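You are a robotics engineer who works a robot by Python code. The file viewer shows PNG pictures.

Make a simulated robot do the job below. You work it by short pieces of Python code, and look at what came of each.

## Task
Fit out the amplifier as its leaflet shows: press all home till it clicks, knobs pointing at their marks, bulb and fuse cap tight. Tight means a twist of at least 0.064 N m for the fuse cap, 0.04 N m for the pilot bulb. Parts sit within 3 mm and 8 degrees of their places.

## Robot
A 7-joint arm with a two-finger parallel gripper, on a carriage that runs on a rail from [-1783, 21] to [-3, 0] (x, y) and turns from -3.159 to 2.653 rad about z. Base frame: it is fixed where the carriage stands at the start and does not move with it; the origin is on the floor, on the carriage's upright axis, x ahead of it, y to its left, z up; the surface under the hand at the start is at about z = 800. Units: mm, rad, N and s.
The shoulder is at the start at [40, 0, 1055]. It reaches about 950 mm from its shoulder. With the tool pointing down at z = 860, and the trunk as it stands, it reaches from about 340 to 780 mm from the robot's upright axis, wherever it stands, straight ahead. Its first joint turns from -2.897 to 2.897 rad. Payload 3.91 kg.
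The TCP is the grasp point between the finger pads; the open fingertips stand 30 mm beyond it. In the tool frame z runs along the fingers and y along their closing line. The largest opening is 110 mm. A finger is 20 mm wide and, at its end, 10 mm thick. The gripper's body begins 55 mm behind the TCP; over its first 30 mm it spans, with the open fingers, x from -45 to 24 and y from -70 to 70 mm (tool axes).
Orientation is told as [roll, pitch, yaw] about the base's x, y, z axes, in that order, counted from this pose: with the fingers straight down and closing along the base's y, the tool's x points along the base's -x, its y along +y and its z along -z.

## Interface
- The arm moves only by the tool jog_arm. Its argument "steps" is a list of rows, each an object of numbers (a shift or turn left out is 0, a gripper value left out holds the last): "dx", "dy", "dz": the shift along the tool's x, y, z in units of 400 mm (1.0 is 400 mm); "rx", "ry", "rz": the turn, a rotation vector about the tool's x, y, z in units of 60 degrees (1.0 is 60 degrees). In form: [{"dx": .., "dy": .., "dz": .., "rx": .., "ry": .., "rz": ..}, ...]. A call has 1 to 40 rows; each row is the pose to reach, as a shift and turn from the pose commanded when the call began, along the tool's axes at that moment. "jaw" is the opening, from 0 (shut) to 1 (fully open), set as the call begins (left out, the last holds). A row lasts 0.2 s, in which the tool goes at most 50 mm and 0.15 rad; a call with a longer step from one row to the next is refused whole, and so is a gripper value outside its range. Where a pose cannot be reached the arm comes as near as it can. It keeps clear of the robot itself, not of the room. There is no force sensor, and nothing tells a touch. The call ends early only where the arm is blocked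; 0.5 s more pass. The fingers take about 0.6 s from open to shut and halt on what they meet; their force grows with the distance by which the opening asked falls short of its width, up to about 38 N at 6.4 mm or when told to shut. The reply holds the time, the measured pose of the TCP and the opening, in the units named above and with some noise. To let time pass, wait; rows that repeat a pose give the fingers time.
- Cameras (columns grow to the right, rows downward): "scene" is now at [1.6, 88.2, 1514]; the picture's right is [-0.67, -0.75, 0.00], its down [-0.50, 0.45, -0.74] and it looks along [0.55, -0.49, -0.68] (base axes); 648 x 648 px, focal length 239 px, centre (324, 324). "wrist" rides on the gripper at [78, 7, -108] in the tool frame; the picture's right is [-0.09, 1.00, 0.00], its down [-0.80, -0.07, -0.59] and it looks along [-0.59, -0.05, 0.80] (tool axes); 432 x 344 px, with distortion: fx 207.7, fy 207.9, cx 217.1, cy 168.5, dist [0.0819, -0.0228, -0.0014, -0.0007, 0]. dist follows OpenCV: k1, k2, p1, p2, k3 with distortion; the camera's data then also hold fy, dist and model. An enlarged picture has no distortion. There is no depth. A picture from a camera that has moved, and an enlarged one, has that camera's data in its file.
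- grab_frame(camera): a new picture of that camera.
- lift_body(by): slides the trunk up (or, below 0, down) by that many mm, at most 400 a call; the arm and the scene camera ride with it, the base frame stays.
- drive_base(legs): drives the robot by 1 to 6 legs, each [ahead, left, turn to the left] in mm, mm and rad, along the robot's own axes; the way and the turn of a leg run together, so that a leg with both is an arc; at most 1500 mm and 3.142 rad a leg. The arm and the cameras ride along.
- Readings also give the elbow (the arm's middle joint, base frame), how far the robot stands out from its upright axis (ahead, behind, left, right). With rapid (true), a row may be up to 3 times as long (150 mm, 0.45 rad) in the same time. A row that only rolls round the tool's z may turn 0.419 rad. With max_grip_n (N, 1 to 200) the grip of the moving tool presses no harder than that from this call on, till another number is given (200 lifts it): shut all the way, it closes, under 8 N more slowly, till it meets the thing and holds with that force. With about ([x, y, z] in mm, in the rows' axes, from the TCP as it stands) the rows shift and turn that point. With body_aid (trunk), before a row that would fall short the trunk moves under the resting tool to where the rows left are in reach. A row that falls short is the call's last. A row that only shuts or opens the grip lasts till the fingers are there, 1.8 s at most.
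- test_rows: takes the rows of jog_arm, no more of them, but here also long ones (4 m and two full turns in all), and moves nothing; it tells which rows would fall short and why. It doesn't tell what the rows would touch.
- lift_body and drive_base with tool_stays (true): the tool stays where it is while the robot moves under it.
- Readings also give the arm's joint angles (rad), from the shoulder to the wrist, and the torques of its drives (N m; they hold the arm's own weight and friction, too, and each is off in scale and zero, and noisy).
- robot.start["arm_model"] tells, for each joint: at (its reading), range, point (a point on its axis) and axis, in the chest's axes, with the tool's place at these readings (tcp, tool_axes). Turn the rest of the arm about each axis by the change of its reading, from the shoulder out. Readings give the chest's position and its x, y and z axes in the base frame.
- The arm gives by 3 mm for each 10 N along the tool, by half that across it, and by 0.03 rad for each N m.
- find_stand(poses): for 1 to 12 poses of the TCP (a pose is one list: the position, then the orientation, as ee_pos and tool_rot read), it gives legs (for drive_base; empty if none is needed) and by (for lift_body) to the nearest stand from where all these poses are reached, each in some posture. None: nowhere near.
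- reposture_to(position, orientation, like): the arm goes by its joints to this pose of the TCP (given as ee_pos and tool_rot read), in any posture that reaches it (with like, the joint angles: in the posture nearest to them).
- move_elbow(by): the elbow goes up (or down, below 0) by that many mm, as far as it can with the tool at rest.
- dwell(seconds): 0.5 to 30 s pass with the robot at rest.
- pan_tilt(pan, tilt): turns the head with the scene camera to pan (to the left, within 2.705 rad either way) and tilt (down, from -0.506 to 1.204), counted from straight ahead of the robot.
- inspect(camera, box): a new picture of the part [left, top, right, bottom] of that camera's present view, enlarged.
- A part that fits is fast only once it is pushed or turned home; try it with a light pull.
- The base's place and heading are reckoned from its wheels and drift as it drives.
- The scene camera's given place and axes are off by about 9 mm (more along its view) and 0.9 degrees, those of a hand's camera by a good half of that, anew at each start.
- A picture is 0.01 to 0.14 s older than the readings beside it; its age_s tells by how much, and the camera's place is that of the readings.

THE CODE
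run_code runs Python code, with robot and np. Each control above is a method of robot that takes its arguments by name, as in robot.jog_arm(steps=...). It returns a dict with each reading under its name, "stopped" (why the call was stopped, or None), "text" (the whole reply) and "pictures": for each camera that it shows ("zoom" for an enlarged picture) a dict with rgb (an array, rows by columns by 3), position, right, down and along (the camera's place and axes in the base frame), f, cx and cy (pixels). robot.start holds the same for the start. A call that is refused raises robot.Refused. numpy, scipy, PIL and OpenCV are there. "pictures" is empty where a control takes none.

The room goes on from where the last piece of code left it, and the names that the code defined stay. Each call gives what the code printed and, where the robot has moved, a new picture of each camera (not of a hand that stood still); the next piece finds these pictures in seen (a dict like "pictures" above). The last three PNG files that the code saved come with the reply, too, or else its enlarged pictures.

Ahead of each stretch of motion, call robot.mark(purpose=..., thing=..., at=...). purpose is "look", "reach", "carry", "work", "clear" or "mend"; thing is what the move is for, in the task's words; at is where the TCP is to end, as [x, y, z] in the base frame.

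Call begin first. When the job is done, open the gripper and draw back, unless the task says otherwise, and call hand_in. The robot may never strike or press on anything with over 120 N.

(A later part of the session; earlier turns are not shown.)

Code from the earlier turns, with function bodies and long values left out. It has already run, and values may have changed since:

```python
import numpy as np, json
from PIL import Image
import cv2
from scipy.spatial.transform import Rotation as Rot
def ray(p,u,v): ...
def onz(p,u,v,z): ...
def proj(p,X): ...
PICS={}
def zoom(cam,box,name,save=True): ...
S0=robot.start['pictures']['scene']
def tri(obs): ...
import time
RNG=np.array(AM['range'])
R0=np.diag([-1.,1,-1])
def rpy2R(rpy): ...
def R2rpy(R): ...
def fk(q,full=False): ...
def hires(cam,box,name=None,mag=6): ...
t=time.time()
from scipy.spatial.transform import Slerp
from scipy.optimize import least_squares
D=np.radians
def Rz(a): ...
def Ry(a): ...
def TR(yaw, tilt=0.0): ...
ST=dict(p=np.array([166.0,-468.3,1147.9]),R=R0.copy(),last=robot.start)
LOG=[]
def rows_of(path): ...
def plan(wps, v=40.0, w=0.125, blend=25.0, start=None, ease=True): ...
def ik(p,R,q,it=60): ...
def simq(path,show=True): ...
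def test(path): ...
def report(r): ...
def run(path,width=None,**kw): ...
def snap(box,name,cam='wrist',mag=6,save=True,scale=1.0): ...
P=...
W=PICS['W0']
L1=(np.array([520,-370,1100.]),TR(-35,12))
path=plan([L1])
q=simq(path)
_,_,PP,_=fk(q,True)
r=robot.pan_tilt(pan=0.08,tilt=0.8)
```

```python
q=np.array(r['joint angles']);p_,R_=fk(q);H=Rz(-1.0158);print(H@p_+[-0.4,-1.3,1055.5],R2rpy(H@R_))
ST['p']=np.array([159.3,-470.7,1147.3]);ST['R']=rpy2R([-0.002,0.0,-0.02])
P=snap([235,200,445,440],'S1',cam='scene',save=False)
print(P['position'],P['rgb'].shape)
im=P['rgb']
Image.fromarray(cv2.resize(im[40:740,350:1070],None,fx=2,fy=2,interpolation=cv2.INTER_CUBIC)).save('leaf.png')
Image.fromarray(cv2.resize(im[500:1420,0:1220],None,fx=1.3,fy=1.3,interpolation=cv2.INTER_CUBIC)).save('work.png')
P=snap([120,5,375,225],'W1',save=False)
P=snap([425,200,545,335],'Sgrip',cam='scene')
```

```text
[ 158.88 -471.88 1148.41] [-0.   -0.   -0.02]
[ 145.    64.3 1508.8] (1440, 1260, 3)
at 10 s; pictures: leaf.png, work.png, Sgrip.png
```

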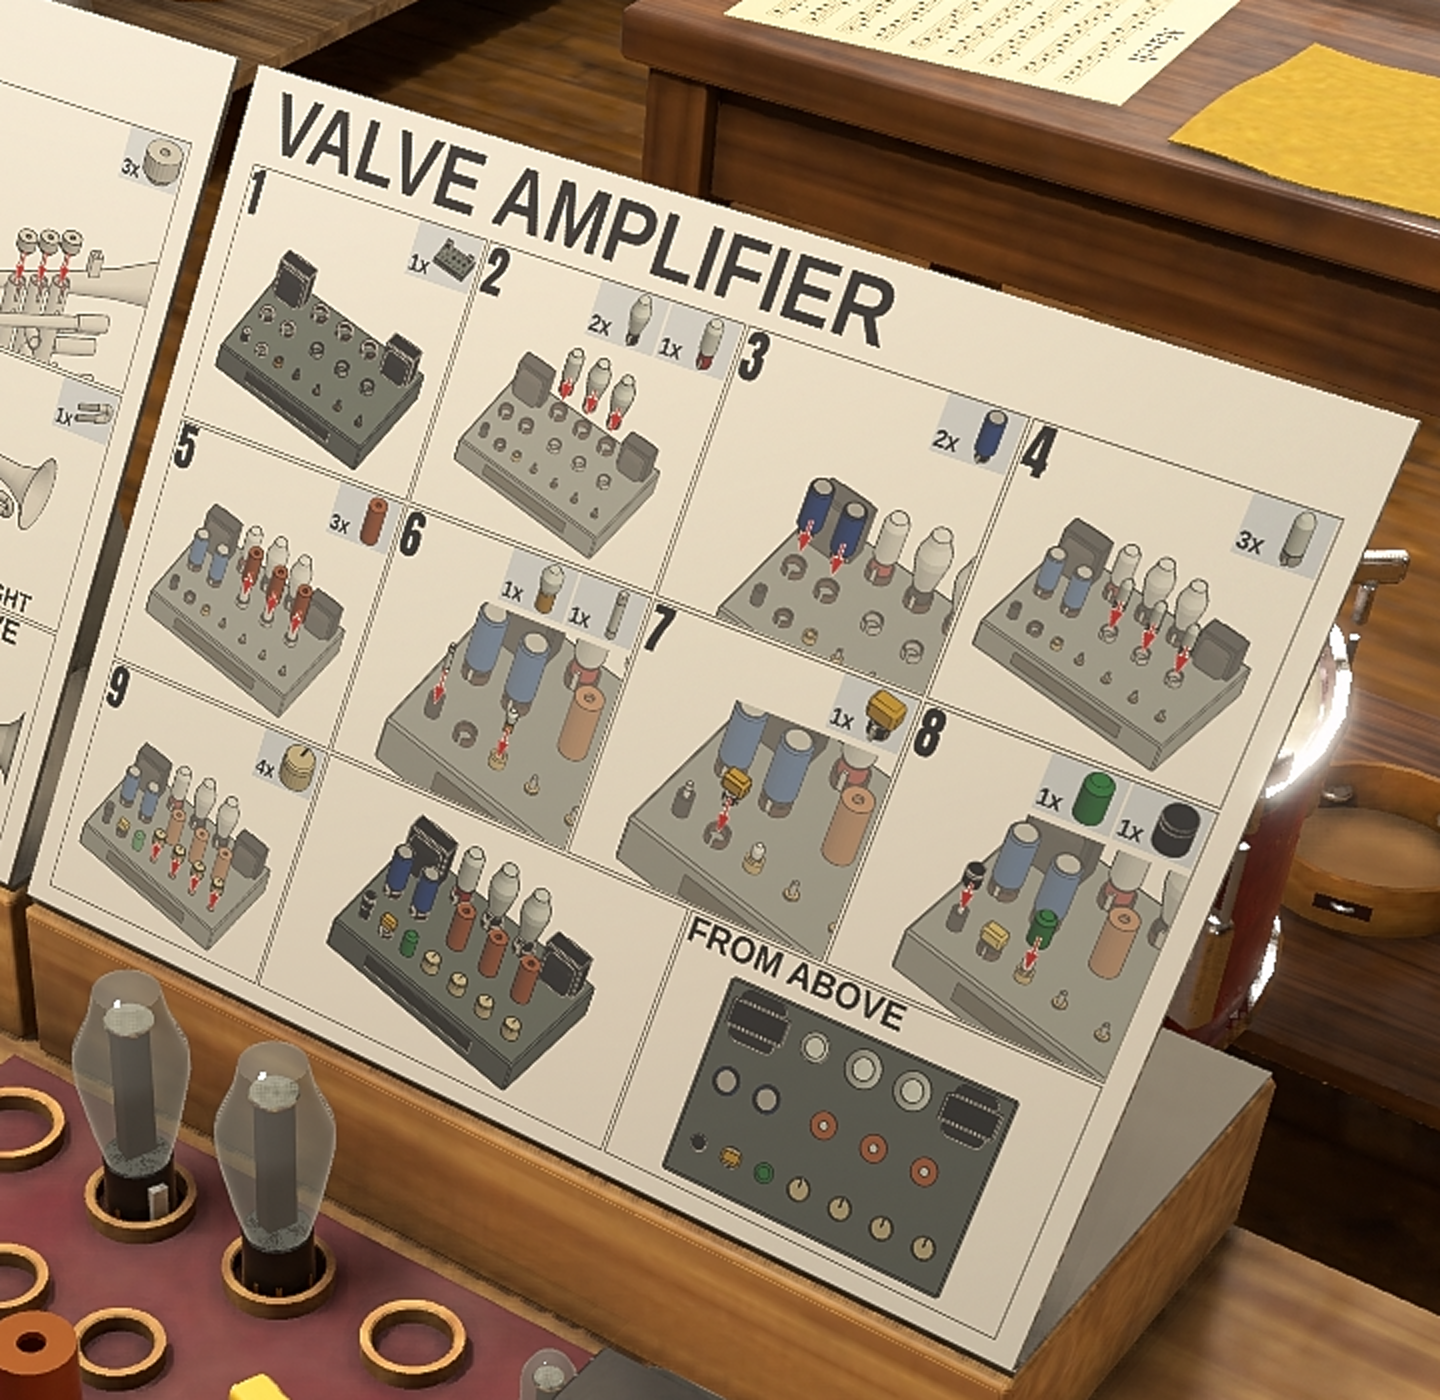

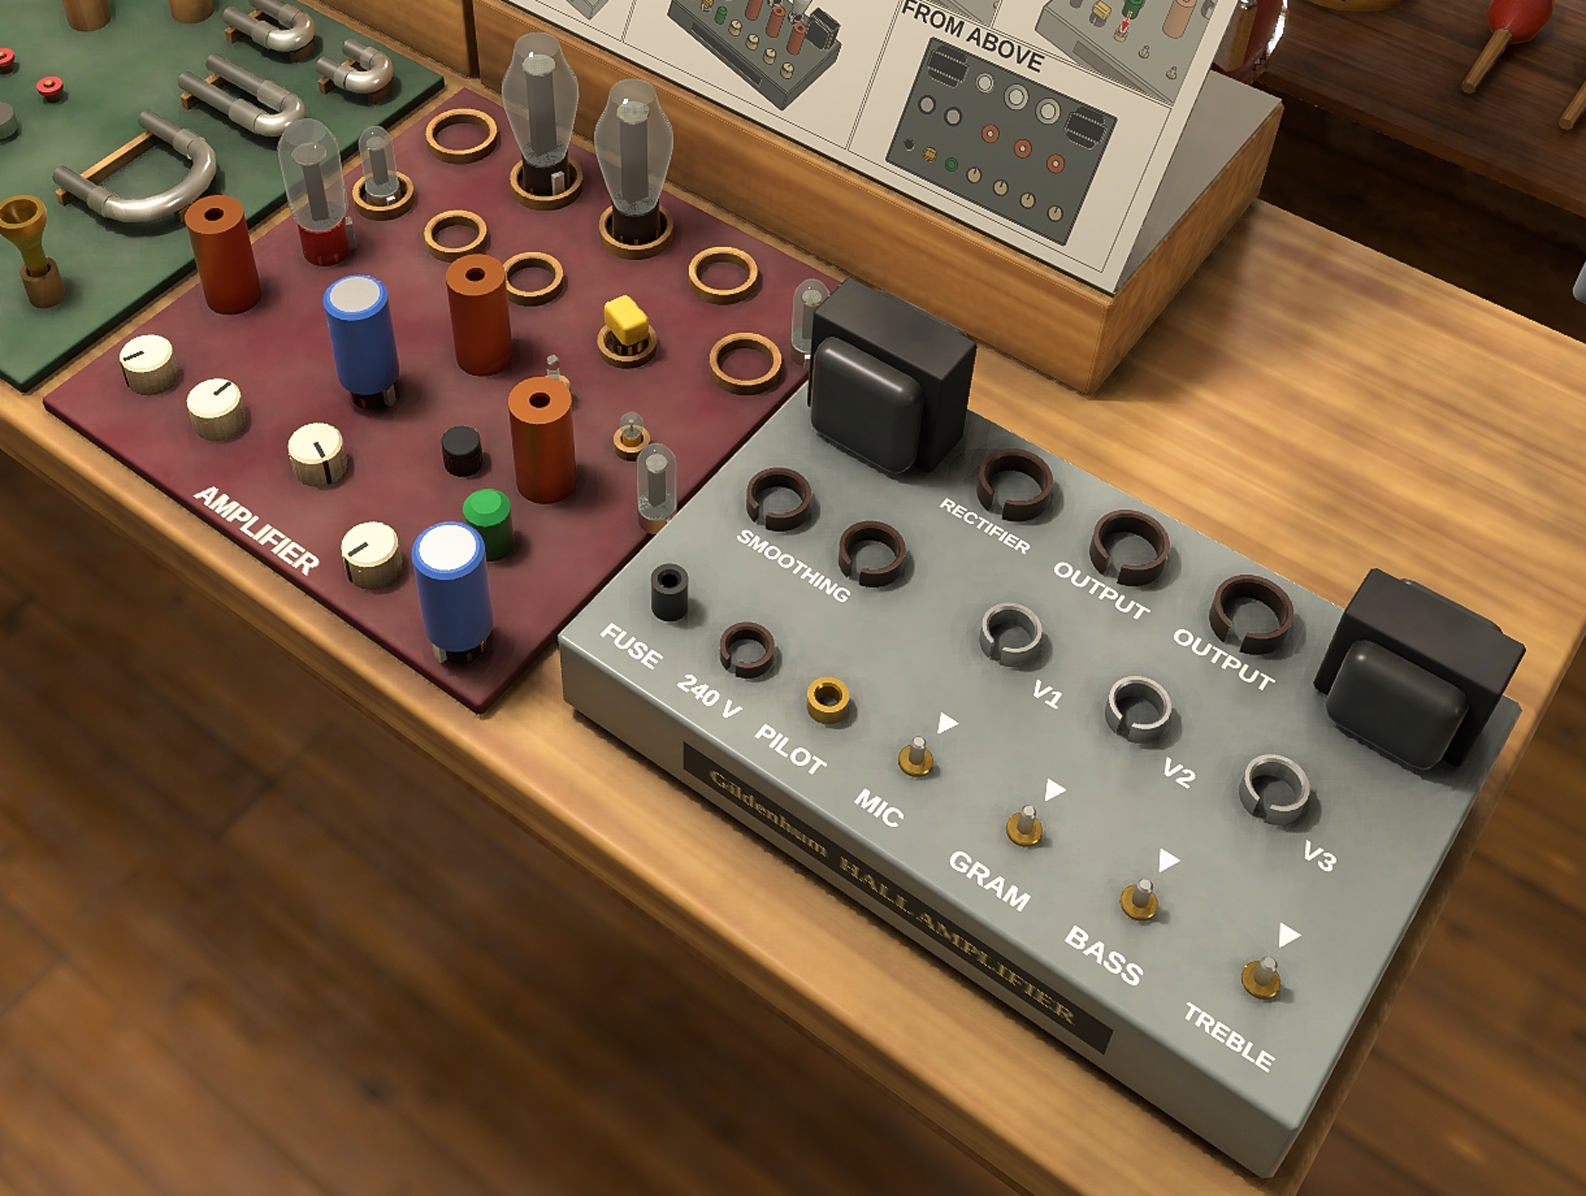

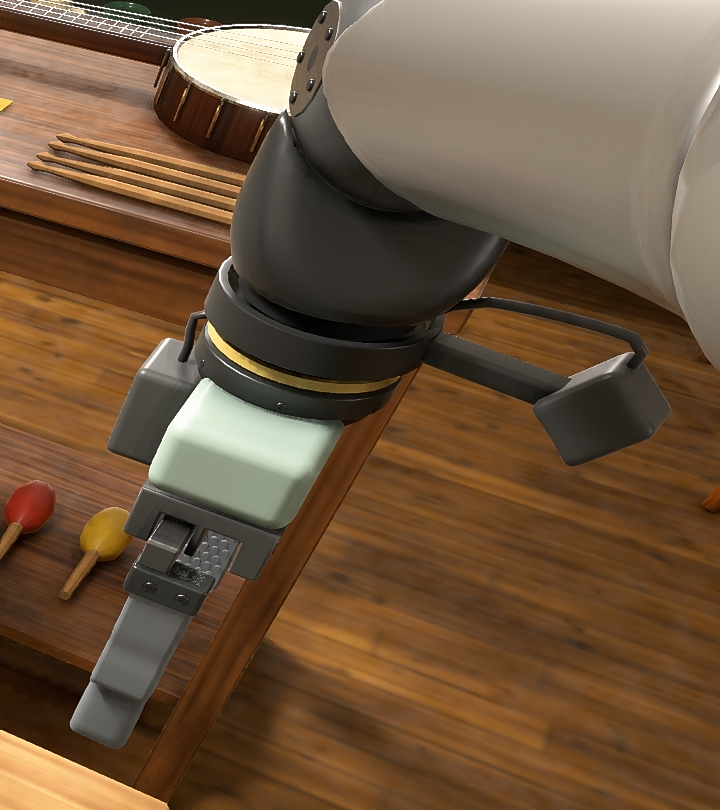

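```python
CH=np.array([-0.4,-1.3,1055.5]);HEAD=Rz(-1.0158)
def ik(p,R,q,it=60):
    q=np.array(q,float);p=HEAD.T@(np.array(p)-CH);R=HEAD.T@R
    for _ in range(it):
        pp,RR,P,A=fk(q,True)
        e=np.r_[(p-pp)/300,Rot.from_matrix(R@RR.T).as_rotvec()]
        if np.linalg.norm(e)<1e-4: break
        J=np.vstack([np.cross(A,pp-P).T/300,A.T])
        q=np.clip(q+J.T@np.linalg.solve(J@J.T+1e-4*np.eye(6),e*min(1,0.2/np.linalg.norm(e))),RNG[:,0],RNG[:,1])
    return q,np.linalg.norm(e)
L1=(np.array([535,-395,1085.]),TR(-28,14))
path=plan([L1]);test(path)
robot.mark(purpose='reach',thing='output valve',at=L1[0].tolist())
r=run(path)
P=snap([70,0,370,215],'W2')
print(P['tR'].T@(P['position']-P['tp']),P['cR'].T@(P['position']-P['cp']),P['rgb'].shape)
```

```text
rows 12 q end [-0.17  0.55  0.34  1.37 -0.19  1.01 -0.  ] max err 0.0000 margin [2.39 1.51 2.19 0.86 2.68 0.75 1.84]
every row is in reach
t 12.9 stopped None pos [ 534.9 -396.7 1085.6] pos-cmd [-0.1 -1.7  0.6] rot-cmd(deg) [ 0.01  0.02 -0.02] width 110.2
  q [-0.183, 0.552, 0.319, 1.36, -0.169, 1.014, -0.017] tau [-0.04, -20.33, 1.59, -8.65, -0.05, -0.32, -0.08]
[  78.46    6.26 -108.47] [  77.58    4.75 -108.9 ] (1254, 1757, 3)
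at 13 s; pictures: scene, wrist, W2.png
```

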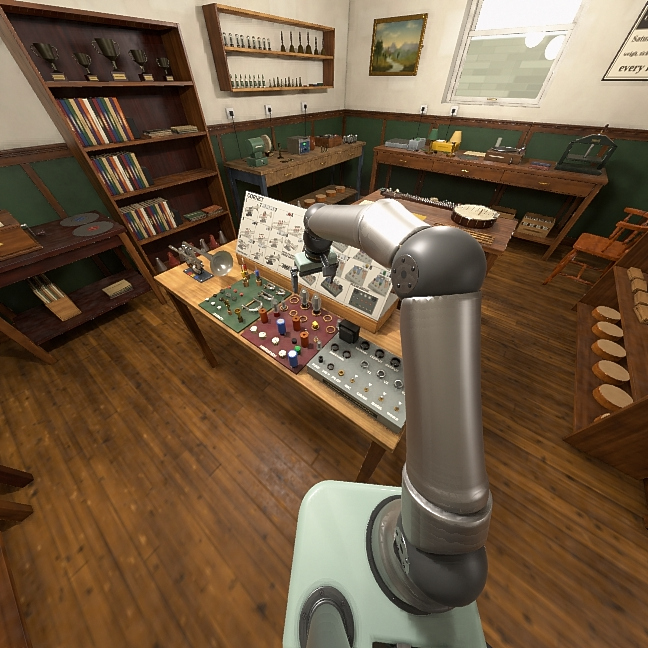

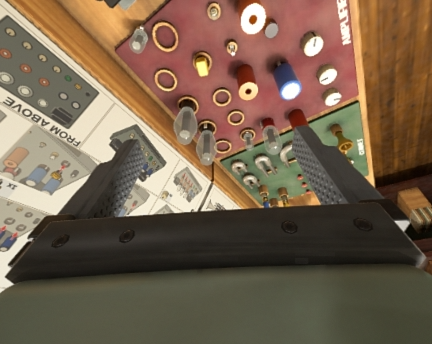

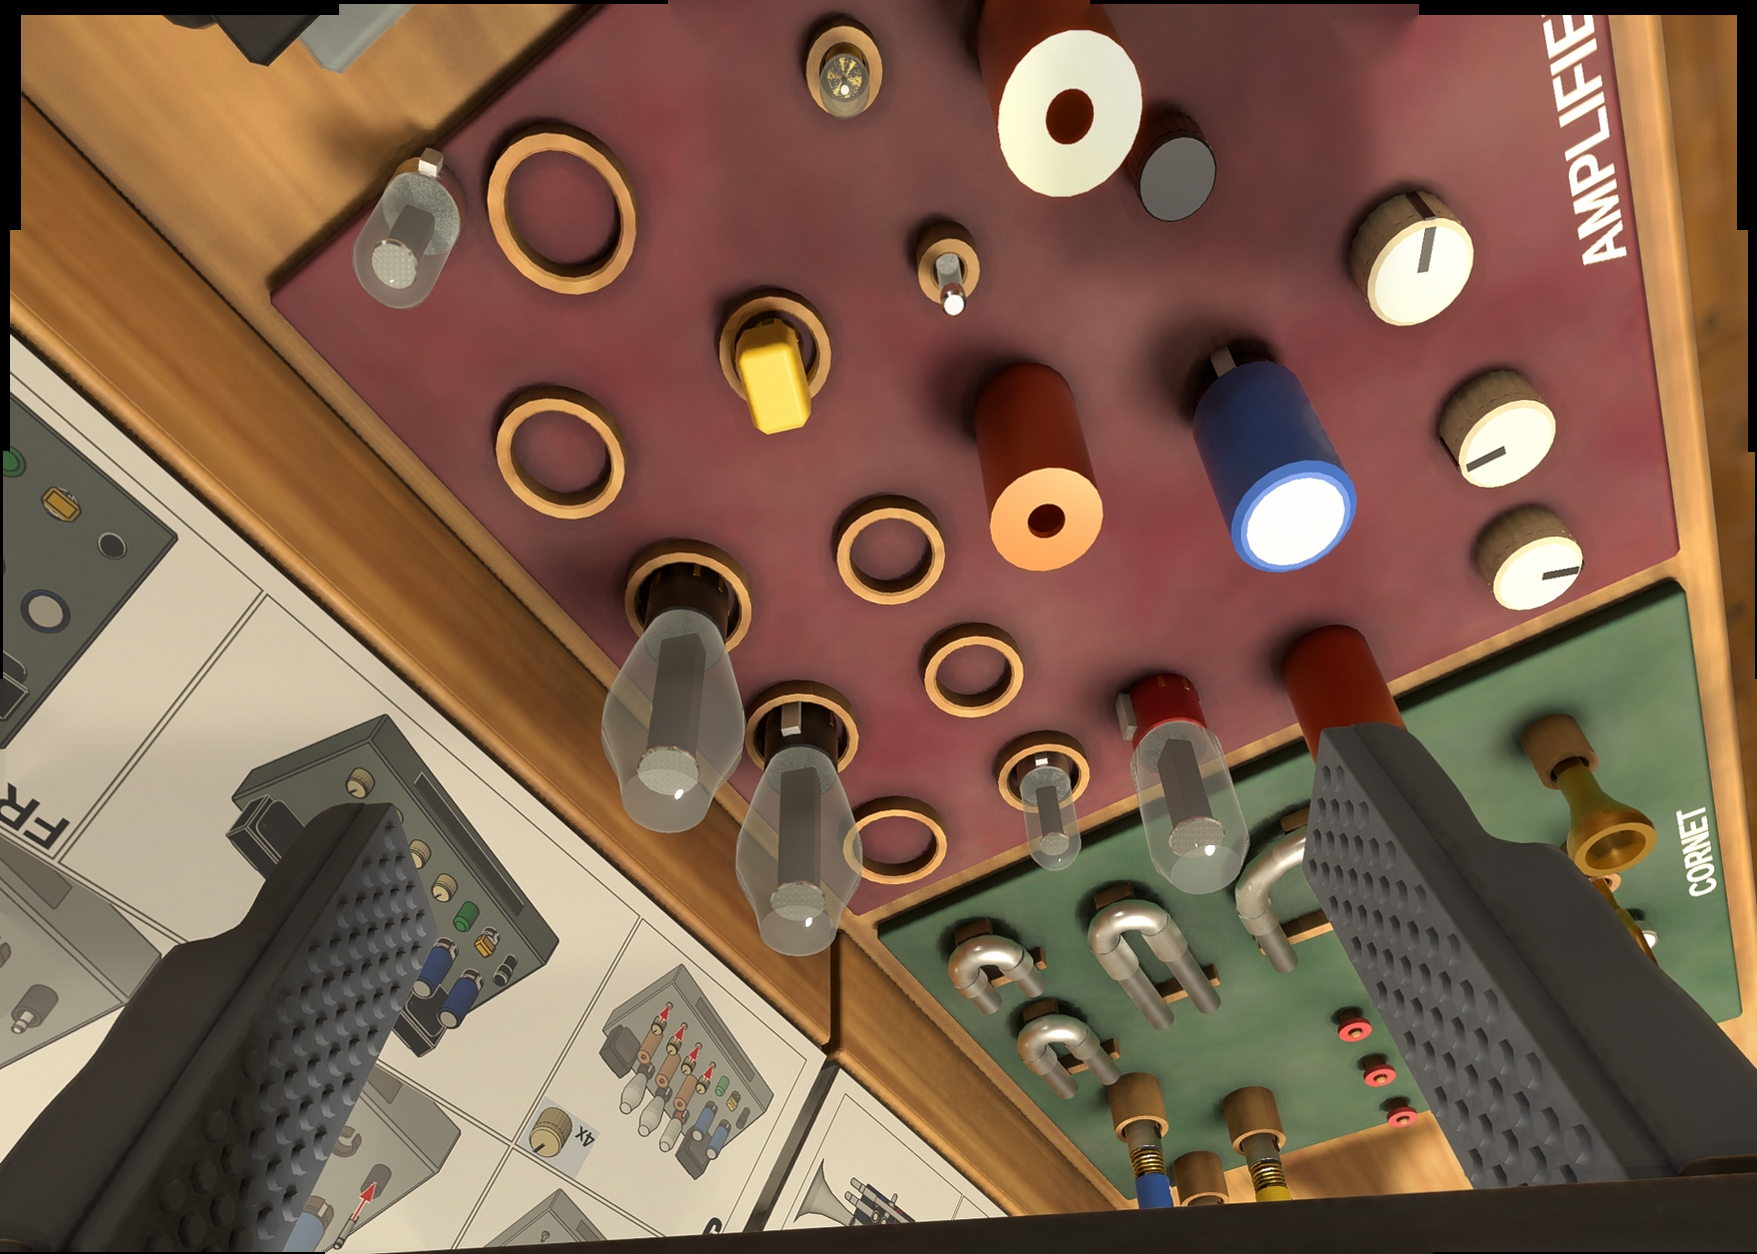

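```python
from scipy.ndimage import map_coordinates, gaussian_filter, gaussian_filter1d
def rays(P,uv):
    uv=np.atleast_2d(np.array(uv,float))
    d=np.outer((uv[:,0]-P['cx'])/P['f'],P['right'])+np.outer((uv[:,1]-P['cy'])/P['f'],P['down'])+P['along']
    return d/np.linalg.norm(d,axis=1)[:,None]
def onplane(P,uv,C,n=np.array([0,0,1.])):
    d=rays(P,uv);return P['position']+d*(((np.array(C,float)-P['position'])@n)/(d@n))[:,None]
def circ(C,r,n=72,a0=0,a1=360):
    a=D(np.linspace(a0,a1,n,endpoint=False));return np.array(C,float)+r*np.stack([np.cos(a),np.sin(a),0*a],1)
def profile(P,uv,nrm,s):
    ts=np.arange(-s-2,s+2.01,0.5)
    X=uv[:,None,:]+nrm[:,None,:]*ts[None,:,None]
    pr=np.stack([map_coordinates(P['rgb'][...,c],[X[...,1],X[...,0]],order=1,output=np.float32,mode='nearest') for c in range(3)],-1)
    return ts,gaussian_filter1d(pr,1.6,axis=1,order=1)*2
def edges(P,uv,nrm,s,pol=0):
    ts,g=profile(P,uv,nrm,s)
    m=np.linalg.norm(g,axis=2) if pol==0 else np.maximum(pol*g.sum(2)/1.732,0)
    mm=m*np.exp(-0.5*(ts/(s*1.2))**2);mm[:,:4]=0;mm[:,-4:]=0
    i=mm.argmax(1);i=np.clip(i,1,len(ts)-2);k=np.arange(len(uv))
    a,b,c=m[k,i-1],m[k,i],m[k,i+1];den=a-2*b+c
    off=np.clip(np.where(np.abs(den)>1e-6,0.5*(a-c)/np.where(np.abs(den)>1e-6,den,1),0),-1,1)
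    return uv+nrm*(ts[i]+0.5*off)[:,None],b
def fitcirc(P,C,r,ss=(8,4,2.5),pol=0,arc=(0,360),fixr=False,n=90,thr=3):
    C=np.array(C,float)
    for s in ss:
        uv=proj(P,circ(C,r,n,*arc));t=proj(P,circ(C,r,n,arc[0]+0.1,arc[1]+0.1))-uv
        nr=np.stack([t[:,1],-t[:,0]],1);nr/=np.linalg.norm(nr,axis=1)[:,None]
        nr*=np.sign(((proj(P,circ(C,r*1.05,n,*arc))-uv)*nr).sum(1))[:,None]
        e,m=edges(P,uv,nr,s,pol);ok=(m>thr)&(uv[:,0]>3)&(uv[:,1]>3)&(uv[:,0]<P['rgb'].shape[1]-3)&(uv[:,1]<P['rgb'].shape[0]-3)
        if ok.sum()<8: return C,r,9,0
        X=onplane(P,e[ok],C);px=np.linalg.norm(C-P['position'])/P['f']
        f=lambda x:np.hypot(X[:,0]-x[0],X[:,1]-x[1])-(r if fixr else x[2])
        so=least_squares(f,[C[0],C[1],r],loss='cauchy',f_scale=px*max(0.6,s/5))
        C[:2]=so.x[:2]
        if not fixr: r=so.x[2]
    res=np.abs(f(so.x))/px
    return C,r,float(np.median(res)),float((res<1.2).sum()/n)
def draw(P,items,name='ov',box=None,scale=1.,pad=40,ret=False):
    U=[proj(P,X) for X in items]
    if box is None:
        A=np.vstack(U);box=[A[:,0].min()-pad,A[:,1].min()-pad,A[:,0].max()+pad,A[:,1].max()+pad]
    l,t,r,b=[int(x) for x in box];l=max(l,0);t=max(t,0)
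    im=cv2.resize(P['rgb'][t:b,l:r],None,fx=scale,fy=scale,interpolation=cv2.INTER_CUBIC if scale>=1 else cv2.INTER_AREA).copy()
    cols=[(0,255,0),(0,255,255),(255,0,255),(255,255,0)]
    for i,u in enumerate(U):
        for x,y in u:
            if abs(x)<1e4 and abs(y)<1e4: cv2.circle(im,(int(round(((x-l+.5)*scale-.5)*16)),int(round(((y-t+.5)*scale-.5)*16))),14,cols[i%4],-1,cv2.LINE_AA,4)
    if ret: return im
    Image.fromarray(im).save(name+'.png')
S1=PICS['S1'];W2=PICS['W2'];W1=PICS['W1'];W0=PICS['W0'];SS0=PICS['S0']
wk=lambda u,v:((u+.5)/1.3-.5,(v+.5)/1.3-.5+500)
hand=dict(ringA=((562,213),(745,360)),ringB=((560,458),(723,271)),ringC=((891,555),(533,275)),ringD=((973,675),(455,232)),ringE=((895,845),(461,131)),can2=((1046,519),(475,274)),can3=((1070,114),(540,400)),cap1=((1294,520),(355,295)),knob3=((1420,270),(315,443)),knob2=((1505,444),(214,399)),knob1=((1536,572),(146,352)),fcap=((1177,178),(461,440)),fuse=((953,303),(552,360)))
for n,(a,b) in hand.items(): print(n,tri([(W2,*a),(S1,*wk(*b))]))
for k in ['W0','W1','W2']:
    P=PICS[k];print(P['tR'].T@(P['position']-P['tp']),(P['tR'].T@np.stack([P['right'],P['along']],1)).T.round(4).tolist())
```

```text
ringA (array([ 511.12, -471.91,  810.24]), [3.3, 3.3])
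ringB (array([ 560.74, -520.81,  806.71]), [3.9, 3.9])
ringC (array([ 632.37, -447.56,  823.77]), [5.5, 5.5])
ringD (array([ 683.11, -445.71,  828.74]), [4.9, 4.9])
ringE (array([ 726.65, -502.6 ,  839.41]), [4.9, 4.9])
can2 (array([ 617.55, -392.6 ,  876.56]), [4.6, 4.6])
can3 (array([ 541.68, -349.6 ,  872.44]), [4.3, 4.3])
cap1 (array([ 642.69, -338.81,  891.39]), [4.5, 4.5])
knob3 (array([ 631.84, -290.  ,  837.37]), [4.1, 4.1])
knob2 (array([ 690.19, -281.22,  838.8 ]), [4.5, 4.5])
knob1 (array([ 736.51, -281.72,  841.77]), [3.7, 3.7])
fcap (array([ 580.58, -334.06,  832.75]), [4.5, 4.5])
fuse (array([ 571.82, -392.2 ,  843.29]), [4.5, 4.5])
[  79.52    6.   -108.24] [[-0.0884, 0.9961, -0.0002], [-0.5936, -0.0526, 0.803]]
[  78.77    7.8  -108.3 ] [[-0.0889, 0.996, 0.0011], [-0.592, -0.0537, 0.8041]]
[  78.46    6.26 -108.47] [[-0.0863, 0.9962, 0.0001], [-0.5936, -0.0515, 0.8031]]
at 13 s; pictures: none, as the robot has not moved
```

```python
def fitpx(P,u,v,z,r,**kw):
    C=onplane(P,[[u,v]],[0,0,z])[0];return fitcirc(P,C,r,**kw)
OBS={}
def addobs(pic,name,u,v,z,r,show=True,**kw):
    P=PICS[pic];C,rr,res,fr=fitpx(P,u,v,z,r,**kw)
    if show: print(pic,name,C,'r %.2f res %.2f in %.2f'%(rr,res,fr))
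    if fr>0.5: OBS[(pic,name)]=dict(uv=proj(P,C)[0],k=rr/abs(C[2]-P['position'][2]),C=C,r=rr,res=res,fr=fr)
    return circ(C,rr)
info=dict(ringA=(811,20,-1),ringB=(811,19.5,-1),ringC=(811,17,-1),ringD=(811,17,-1),ringE=(811,20,-1),can2=(868,14.5,-1),can3=(868,14.5,-1),cap1=(884,12,-1),knob3=(823,13.5,-1),knob2=(823,13.5,-1),knob1=(823,13.5,-1),fcap=(820,9.5,-1))
it=[];it2=[]
for n,(z,r_,pol) in info.items():
    it.append(addobs('W2',n,*hand[n][0],z,r_,pol=pol,ss=(9,5,2.5)))
    it2.append(addobs('S1',n,*wk(*hand[n][1]),z,r_,pol=pol,ss=(4,3,2)))
draw(W2,it,'o1',scale=0.8);draw(S1,it2,'o2',scale=1.6)
```

```text
W2 ringA [ 514.18 -470.13  811.  ] r 18.93 res 0.13 in 1.00
S1 ringA [ 509.   -474.66  811.  ] r 18.38 res 0.08 in 1.00
W2 ringB [ 563.09 -516.85  811.  ] r 18.95 res 0.11 in 1.00
S1 ringB [ 555.84 -520.22  811.  ] r 18.40 res 0.11 in 1.00
W2 ringC [ 645.99 -450.96  811.  ] r 17.43 res 0.11 in 1.00
S1 ringC [ 636.73 -457.39  811.  ] r 16.91 res 0.12 in 0.83
W2 ringD [ 702.6  -451.51  811.  ] r 17.45 res 0.12 in 1.00
S1 ringD [ 691.61 -458.5   811.  ] r 16.92 res 0.09 in 1.00
W2 ringE [ 758.66 -518.87  811.  ] r 21.04 res 0.13 in 1.00
S1 ringE [ 744.97 -524.08  811.  ] r 20.41 res 0.12 in 1.00
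W2 can2 [ 628.25 -393.58  868.  ] r 14.95 res 0.11 in 1.00
S1 can2 [ 618.28 -398.23  868.  ] r 14.58 res 0.15 in 0.89
W2 can3 [ 547.61 -348.32  868.  ] r 14.95 res 0.13 in 1.00
S1 can3 [ 540.33 -353.43  868.  ] r 14.59 res 0.13 in 0.88
W2 cap1 [ 654.25 -338.21  884.  ] r 12.01 res 0.12 in 1.00
S1 cap1 [ 643.82 -342.87  884.  ] r 11.89 res 0.23 in 1.00
W2 knob3 [ 645.32 -286.86  823.  ] r 13.25 res 0.08 in 1.00
S1 knob3 [ 637.36 -297.23  823.  ] r 12.91 res 0.13 in 1.00
W2 knob2 [ 707.85 -277.16  823.  ] r 13.27 res 0.10 in 1.00
S1 knob2 [ 698.15 -288.59  823.  ] r 12.98 res 0.14 in 1.00
W2 knob1 [ 759.01 -277.64  823.  ] r 13.28 res 0.08 in 1.00
S1 knob1 [ 747.84 -289.53  823.  ] r 12.93 res 0.12 in 1.00
W2 fcap [ 590.58 -332.29  820.  ] r 9.21 res 0.06 in 1.00
S1 fcap [ 583.52 -341.26  820.  ] r 8.29 res 0.11 in 0.60
at 13 s; pictures: o1.png, o2.png
```

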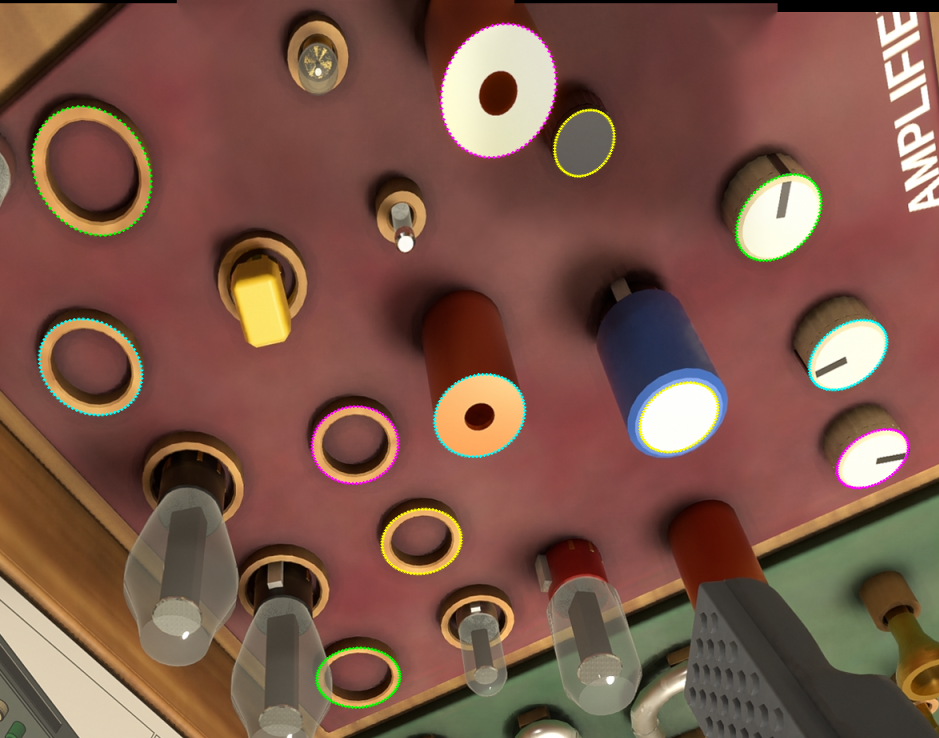

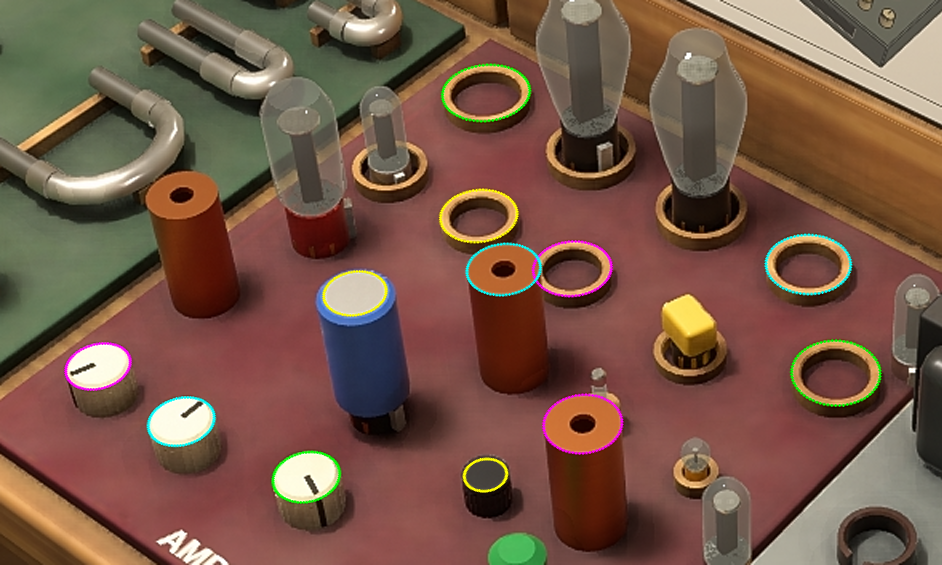

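```python
def blob(P,C,rad=9,thr=None):
    # centroid of a white mark lying in the plane z=C[2]
    g=np.arange(-rad,rad+.01,0.1);X,Y=np.meshgrid(g,g)
    for _ in range(2):
        uv=proj(P,np.stack([C[0]+X.ravel(),C[1]+Y.ravel(),0*X.ravel()+C[2]],1))
        v=map_coordinates(P['rgb'].mean(2),[uv[:,1],uv[:,0]],order=1).reshape(X.shape)
        t=(np.median(v)+np.percentile(v,95))/2
        n,lab,st,ce=cv2.connectedComponentsWithStats((v>t).astype(np.uint8));i=1+st[1:,4].argmax()
        C=np.array([C[0]+g[0]+0.1*ce[i,0],C[1]+g[0]+0.1*ce[i,1],C[2]])
    return C,st[i,4]*0.01
ampS=dict(sV1=((1010,627),868,12.5),sV2=((1139,701),868,12.5),sV3=((1275,782),868,12.5),tMic=((946,721),858,0),tGram=((1053,789),858,0),tBass=((1168,859),858,0),tTreb=((1288,934),858,0),pilot=((828,693),868,8.5))
ampW=dict(sV1=(897,782),sV2=(912,616),sV3=(928,418),tGram=(1057,623),tBass=(1082,466),tTreb=(1110,283))
it={k:[] for k in ['S1','W0','W1','S0']}
for n,(uv,z,r_) in ampS.items():
    for pic in it:
        P=PICS[pic]
        if pic=='S1': C=onplane(P,[wk(*uv)],[0,0,z])[0]
        elif pic[0]=='W':
            if n not in ampW: continue
            C=onplane(W0,[ampW[n]],[0,0,z])[0]
        else: continue
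        if r_:
            u,v=proj(P,C)[0];it[pic].append(addobs(pic,n,u,v,z,r_+(0.4 if pic[0]=='W' else 0),pol=-1,ss=(4,3,2) if pic[0]=='S' else (7,4,2.5)))
        else:
            C,a=blob(P,C);print(pic,n,C,a);OBS[(pic,n)]=dict(uv=proj(P,C)[0],k=None,C=C);it[pic].append(circ(C,1,12))
draw(S1,it['S1'],'o1',scale=1.6);draw(W1,it['W1'],'o2')
```

```text
S1 sV1 [ 303.34 -372.16  868.  ] r 12.25 res 0.10 in 0.96
W0 sV1 [ 311.19 -368.05  868.  ] r 12.75 res 0.11 in 0.94
W1 sV1 [ 311.45 -366.71  868.  ] r 12.70 res 0.10 in 0.96
S1 sV2 [ 244.31 -370.99  868.  ] r 12.27 res 0.10 in 0.97
W0 sV2 [ 250.11 -367.43  868.  ] r 12.72 res 0.12 in 0.94
W1 sV2 [ 250.59 -366.04  868.  ] r 12.74 res 0.13 in 0.94
S1 sV3 [ 185.26 -369.82  868.  ] r 12.25 res 0.10 in 0.97
W0 sV3 [ 189.14 -366.83  868.  ] r 12.68 res 0.08 in 0.93
W1 sV3 [ 189.74 -365.46  868.  ] r 12.66 res 0.09 in 0.93
S1 tMic [ 304.18 -322.68  858.  ] 40.31
S1 tGram [ 254.97 -321.7   858.  ] 40.4
W0 tGram [ 260.61 -316.87  858.  ] 42.56
W1 tGram [ 260.99 -315.67  858.  ] 44.47
S1 tBass [ 205.81 -320.76  858.  ] 39.88
W0 tBass [ 209.84 -316.38  858.  ] 42.160000000000004
W1 tBass [ 210.35 -315.19  858.  ] 42.94
S1 tTreb [ 156.71 -319.73  858.  ] 39.800000000000004
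W0 tTreb [ 159.17 -315.9   858.  ] 42.21
W1 tTreb [ 159.88 -314.72  858.  ] 41.83
S1 pilot [ 346.5  -300.24  868.  ] r 8.36 res 0.09 in 0.99
at 13 s; pictures: o1.png, o2.png
```

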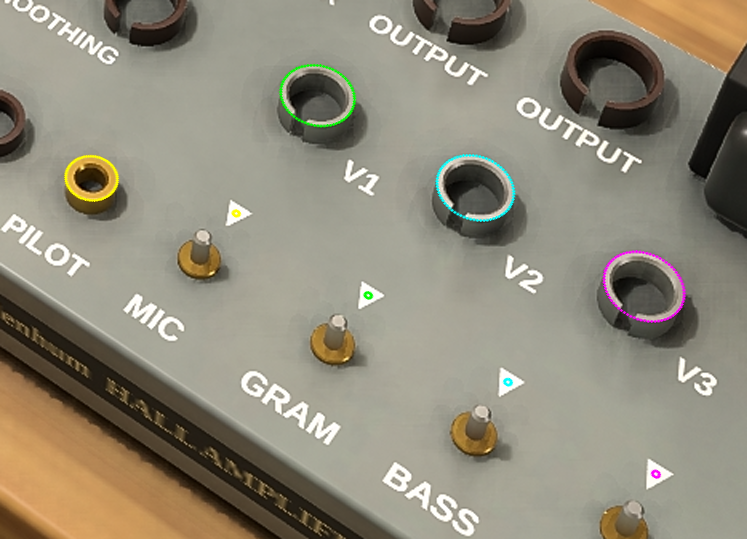

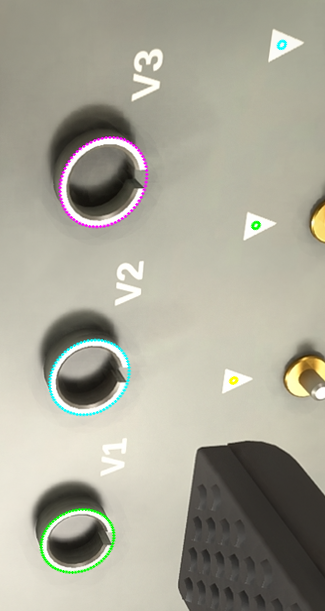

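```python
def crop(P,box,scale=3,name=None,grid=20,gamma=1.0):
    l,t,r,b=[int(x) for x in box];l=max(l,0);t=max(t,0)
    im=cv2.resize(P['rgb'][t:b,l:r],None,fx=scale,fy=scale,interpolation=cv2.INTER_CUBIC if scale>=1 else cv2.INTER_AREA)
    if gamma!=1: im=(255*(im/255.)**gamma).astype(np.uint8)
    im=im.copy()
    if grid:
        for x in range((l//grid+1)*grid,r,grid):
            X=int((x-l+.5)*scale);cv2.line(im,(X,0),(X,6),(0,255,0),1);cv2.putText(im,str(x),(X-14,17),0,0.36,(0,255,0),1,cv2.LINE_AA)
        for y in range((t//grid+1)*grid,b,grid):
            Y=int((y-t+.5)*scale);cv2.line(im,(0,Y),(6,Y),(0,255,0),1);cv2.putText(im,str(y),(8,Y+4),0,0.36,(0,255,0),1,cv2.LINE_AA)
    if name: Image.fromarray(im).save(name+'.png')
    return im
def hcat(ims,name):
    h=max(i.shape[0] for i in ims)
    Image.fromarray(np.hstack([np.pad(i,((0,h-i.shape[0]),(0,4),(0,0))) for i in ims])).save(name+'.png')
hcat([crop(W0,[20,740,200,980],3,gamma=0.7),crop(W0,[980,670,1160,910],3,gamma=0.7)],'f')
tp=np.array([78.5,7,-108.3]);Rc=W0['tR'].T
for (u,v),y in [((1037,701),55.1),((1018,840),55.1),((1186,1158),55.1),((1392,1143),55.1),((107,775),-55.1),((152,907),-55.1),((3,1190),-55.1),((3,905),-55.1)]:
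    d=Rc@rays(W0,[[u,v]])[0];print(tp+d*(y-tp[1])/d[1])
```

```text
[10.23 55.1  25.96]
[-8.69 55.1  25.65]
[ -9.32  55.1  -28.44]
[ 14.98  55.1  -50.32]
[ 11.64 -55.1   23.34]
[ -7.27 -55.1   22.89]
[ -5.41 -55.1  -26.96]
[ 14.26 -55.1   -7.7 ]
at 13 s; pictures: f.png
```

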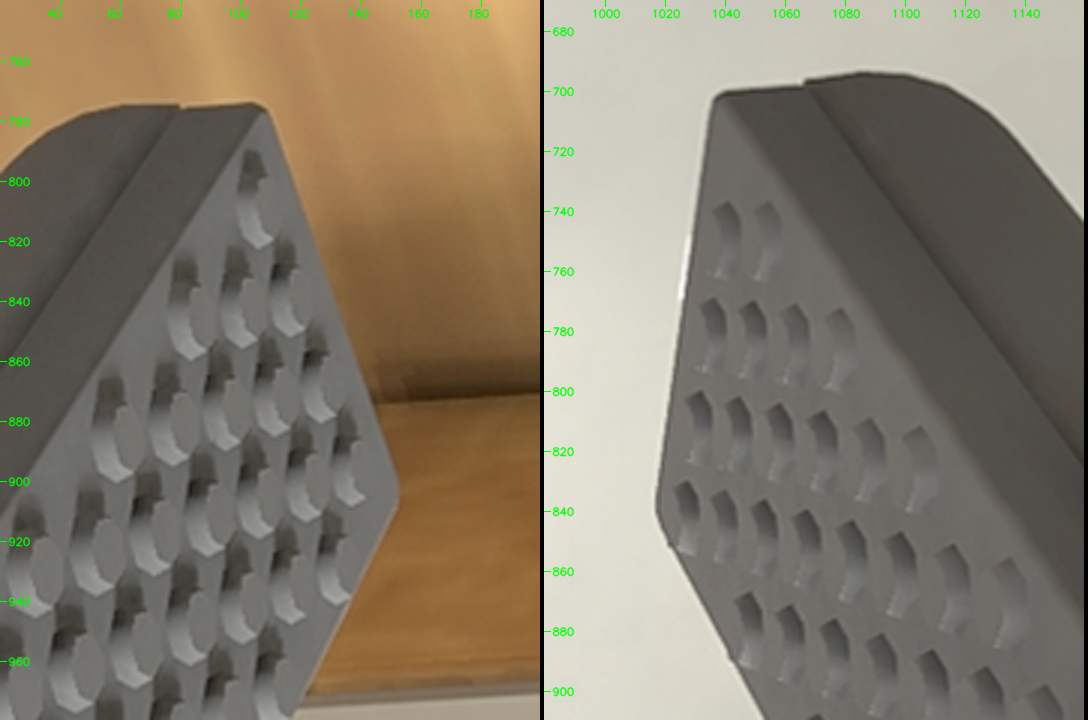

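```python
def Rcam(P): return np.stack([P['right'],P['down'],P['along']],1)
def orth(R):
    u,s,vt=np.linalg.svd(R);return u@vt
MOUNT_R=orth(np.mean([PICS[k]['tR'].T@Rcam(PICS[k]) for k in ['W0','W1','W2']],0))
MOUNT_R=orth(R0.T@Rcam(W0))  # start pose is known exactly
MOUNT_T=np.array([78.4,6.9,-108.4])
print(MOUNT_R.round(4))
CAL=dict(wrist=np.zeros(6),scene=np.zeros(6));DP={}
def raw(P):
    if 'raw' not in P: P['raw']=(P['position'].copy(),orth(Rcam(P)))
    return P['raw']
def campose(P,m,dp=np.zeros(6)):
    o,R=raw(P)
    R2=R@Rot.from_rotvec(m[3:]/1000).as_matrix();o2=o+R@m[:3]
    return o2+dp[:3],Rot.from_rotvec(dp[3:]/1000).as_matrix()@R2
def apply(name):
    P=PICS[name];o,R=campose(P,CAL[P['cam']],DP.get(name,np.zeros(6)))
    P['position']=o;P['right'],P['down'],P['along']=R.T.copy();return P
FING=[((1036.3,699.8),1,1),((1016.5,839.5),-1,1),((108,773.2),1,-1),((153.6,905.5),-1,-1)]
GROUP={'ring':['ringA','ringB','ringC','ringD','ringE'],'can':['can1','can2','can3'],'knob':['knob1','knob2','knob3','knob4'],'sV':['sV1','sV2','sV3'],'t':['tMic','tGram','tBass','tTreb'],'sO':['sOutA','sOutB','sRect'],'sC':['sCapA','sCapB']}
LM={}
def ba(skip=('W0','S0'),verbose=True,sp=0.4,sr=0.7):
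    obs={k:v for k,v in OBS.items() if k[0] not in skip}
    pics=sorted({k[0] for k in obs});lms=sorted({k[1] for k in obs})
    for n in lms:
        if n not in LM:
            o=[v for k,v in obs.items() if k[1]==n][0];LM[n]=np.r_[o['C'],o.get('r',1.)]
    x0=np.r_[CAL['wrist'],CAL['scene'],9.8,0.7,30,np.concatenate([DP.get(p,np.zeros(6)) for p in pics]),np.concatenate([LM[n] for n in lms])]
    ip={p:15+6*i for i,p in enumerate(pics)};il={n:15+6*len(pics)+4*i for i,n in enumerate(lms)}
    byp={p:[(k[1],v) for k,v in obs.items() if k[0]==p] for p in pics}
    pre={p:(np.array([il[n] for n,v in L]),np.array([v['uv'] for n,v in L]),np.array([v['k'] or 0 for n,v in L])) for p,L in byp.items()}
    def f(x,det=False):
        R=[x[0:3]/3.5,x[3:6]/6,x[6:9]/6,x[9:12]/10,[(x[12]-9.8)/0.5,(x[13]-0.7)/0.7,(x[14]-30)/0.8]];dd={}
        Rm=MOUNT_R@Rot.from_rotvec(x[3:6]/1000).as_matrix();tm=MOUNT_T+MOUNT_R@x[:3]
        for (u,v),sx,sy in FING:
            c=Rm.T@(np.array([sx*x[12],sy*(55.1+x[13]),x[14]])-tm)
            R.append([(W0['f']*c[0]/c[2]+W0['cx']-u)/2.5,(W0['f']*c[1]/c[2]+W0['cy']-v)/2.5])
        for p in pics:
            P=PICS[p];dp=x[ip[p]:ip[p]+6];w=P['cam']=='wrist'
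            o,Rc=campose(P,x[0:6] if w else x[6:12],dp)
            R.append(dp[:3]/sp);R.append(dp[3:]/sr)
            I,UV,K=pre[p];L=x[I[:,None]+np.arange(4)];c=(L[:,:3]-o)@Rc
            e=P['f']*c[:,:2]/c[:,2:]+[P['cx'],P['cy']]-UV
            sg=np.hypot(0.25,0.04*P['f']/c[:,2])[:,None]
            e2=e/sg;R.append((e2/np.sqrt(np.sqrt(1+(e2/2)**2))).ravel());dd[p]=e
            R.append(np.where(K>0,(K*np.abs(L[:,2]-o[2])-L[:,3])/(0.08 if w else 0.25),0))
        for g,ns in GROUP.items():
            z=np.array([x[il[n]+2] for n in ns if n in il])
            if len(z)>1: R.append((z-z.mean())/0.05)
        R.append(np.array([(x[il[n]+k]-LM[n][k])/50 for n in lms for k in (2,3)]))
        return (np.concatenate(R),dd) if det else np.concatenate(R)
    so=least_squares(f,x0,method='lm');x=so.x;cov=np.sqrt(np.diag(np.linalg.inv(so.jac.T@so.jac)))
    CAL['wrist']=x[0:6];CAL['scene']=x[6:12]
    for p in pics: DP[p]=x[ip[p]:ip[p]+6]
    for n in lms: LM[n]=x[il[n]:il[n]+4]
    for n,P in PICS.items():
        if 'cam' in P: apply(n)
    print('cost',so.cost,'n',len(so.fun),len(x));print('wrist',x[:6],'+-',cov[:6]);print('scene',x[6:12],'+-',cov[6:12]);print('finger',x[12:15],'cam in tool',MOUNT_T+MOUNT_R@x[:3])
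    dd=f(x,True)[1]
    for p in pics: print(p,DP[p],'rms px %.2f'%np.sqrt((dd[p]**2).mean()),len(dd[p]))
    if verbose:
        for n in lms: print(n,LM[n],cov[il[n]:il[n]+3])
del OBS[('S1','fcap')]
ba()
```

```text
[[-0.09 -0.8  -0.59]
 [ 1.   -0.07 -0.05]
 [ 0.   -0.59  0.8 ]]
cost 4.694972976148371 n 209 113
wrist [ 0.93 -1.3   3.37  2.01 -0.91 -0.39] +- [0.59 0.63 1.54 2.33 3.26 2.12]
scene [ -4.16  -0.97 -10.85   1.06  -4.59  -8.09] +- [2.86 1.71 1.9  2.21 3.47 2.12]
finger [ 9.7   0.64 29.97] cam in tool [  77.36    7.74 -104.92]
S1 [-0.    0.04  0.04 -0.01  0.01  0.04] rms px 0.05 19
W1 [ 0.05  0.02 -0.06 -0.01  0.    0.15] rms px 0.04 6
W2 [-0.05 -0.06  0.02 -0.01  0.02 -0.16] rms px 0.02 12
can2 [ 626.87 -393.03  868.98   14.75] [1.31 0.97 1.68]
can3 [ 547.51 -348.39  868.98   14.75] [1.19 0.88 1.68]
cap1 [ 654.29 -338.45  882.3    11.97] [1.34 1.   1.65]
fcap [ 590.41 -332.55  820.      9.12] [20.22  1.86 49.98]
knob1 [ 752.71 -279.49  827.74   12.98] [1.58 1.32 1.67]
knob2 [ 702.85 -278.98  827.74   12.98] [1.47 1.23 1.67]
knob3 [ 641.9  -288.37  827.73   12.95] [1.36 1.12 1.67]
pilot [ 351.13 -296.96  868.      8.48] [15.95 28.46 50.  ]
ringA [ 513.42 -466.61  817.98   18.4 ] [1.22 0.99 1.8 ]
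ringB [ 560.88 -511.97  817.98   18.42] [1.31 1.1  1.8 ]
ringC [ 641.33 -447.98  817.98   16.95] [1.45 1.09 1.8 ]
ringD [ 696.23 -448.52  817.98   16.96] [1.6  1.17 1.8 ]
ringE [ 750.46 -513.86  817.98   20.45] [1.8  1.34 1.8 ]
sV1 [ 307.2  -368.04  871.57   12.46] [1.11 0.93 1.89]
sV2 [ 247.61 -367.37  871.58   12.5 ] [1.07 0.87 1.89]
sV3 [ 187.98 -366.77  871.58   12.42] [1.07 0.84 1.89]
tBass [ 208.35 -317.26  861.12    1.  ] [1.14 0.89 1.97]
tGram [ 258.02 -317.76  861.12    1.  ] [1.16 0.9  1.97]
tMic [ 307.63 -318.25  861.12    1.  ] [1.19 0.96 1.97]
tTreb [ 158.78 -316.74  861.12    1.  ] [1.14 0.89 1.97]
at 13 s; pictures: none, as the robot has not moved
```

```python
for n,(a,b) in dict(out1=((798,900),(538,64)),out2=((667,770),(633,112)),rect=((1196,835),(309,154)),sv1=((1053,845),(376,144)),sv3=((393,264),(812,292)),fuse=((953,303),(552,360)),matcorner=((271,296),None),matfar=((855,913),(464,89)),matL=((1680,551),(45,400))).items():
    if b: print(n,tri([(W2,*a),(S1,*wk(*b))]))
hcat([crop(W2,[590,520,880,970],2.4,gamma=0.7),crop(W2,[980,650,1270,910],2.4,gamma=0.7)],'o1')
hcat([crop(S1,[365,510,535,710],4.5,gamma=0.7),crop(S1,[200,570,330,720],4.5,gamma=0.7)],'o2')
```

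```text
out1 (array([ 684.58, -512.5 ,  898.15]), [0.2, 0.2])
out2 (array([ 620.65, -513.09,  896.65]), [0.1, 0.1])
rect (array([ 746.85, -400.03,  880.12]), [0.2, 0.2])
sv1 (array([ 751.82, -449.97,  851.13]), [0.5, 0.5])
sv3 (array([ 491.82, -491.67,  858.76]), [0.4, 0.4])
fuse (array([ 577.16, -390.69,  840.59]), [0.0, 0.0])
matfar (array([ 786.39, -555.4 ,  804.45]), [0.3, 0.3])
matL (array([ 784.18, -235.69,  810.67]), [0.5, 0.5])
at 13 s; pictures: o1.png, o2.png
```

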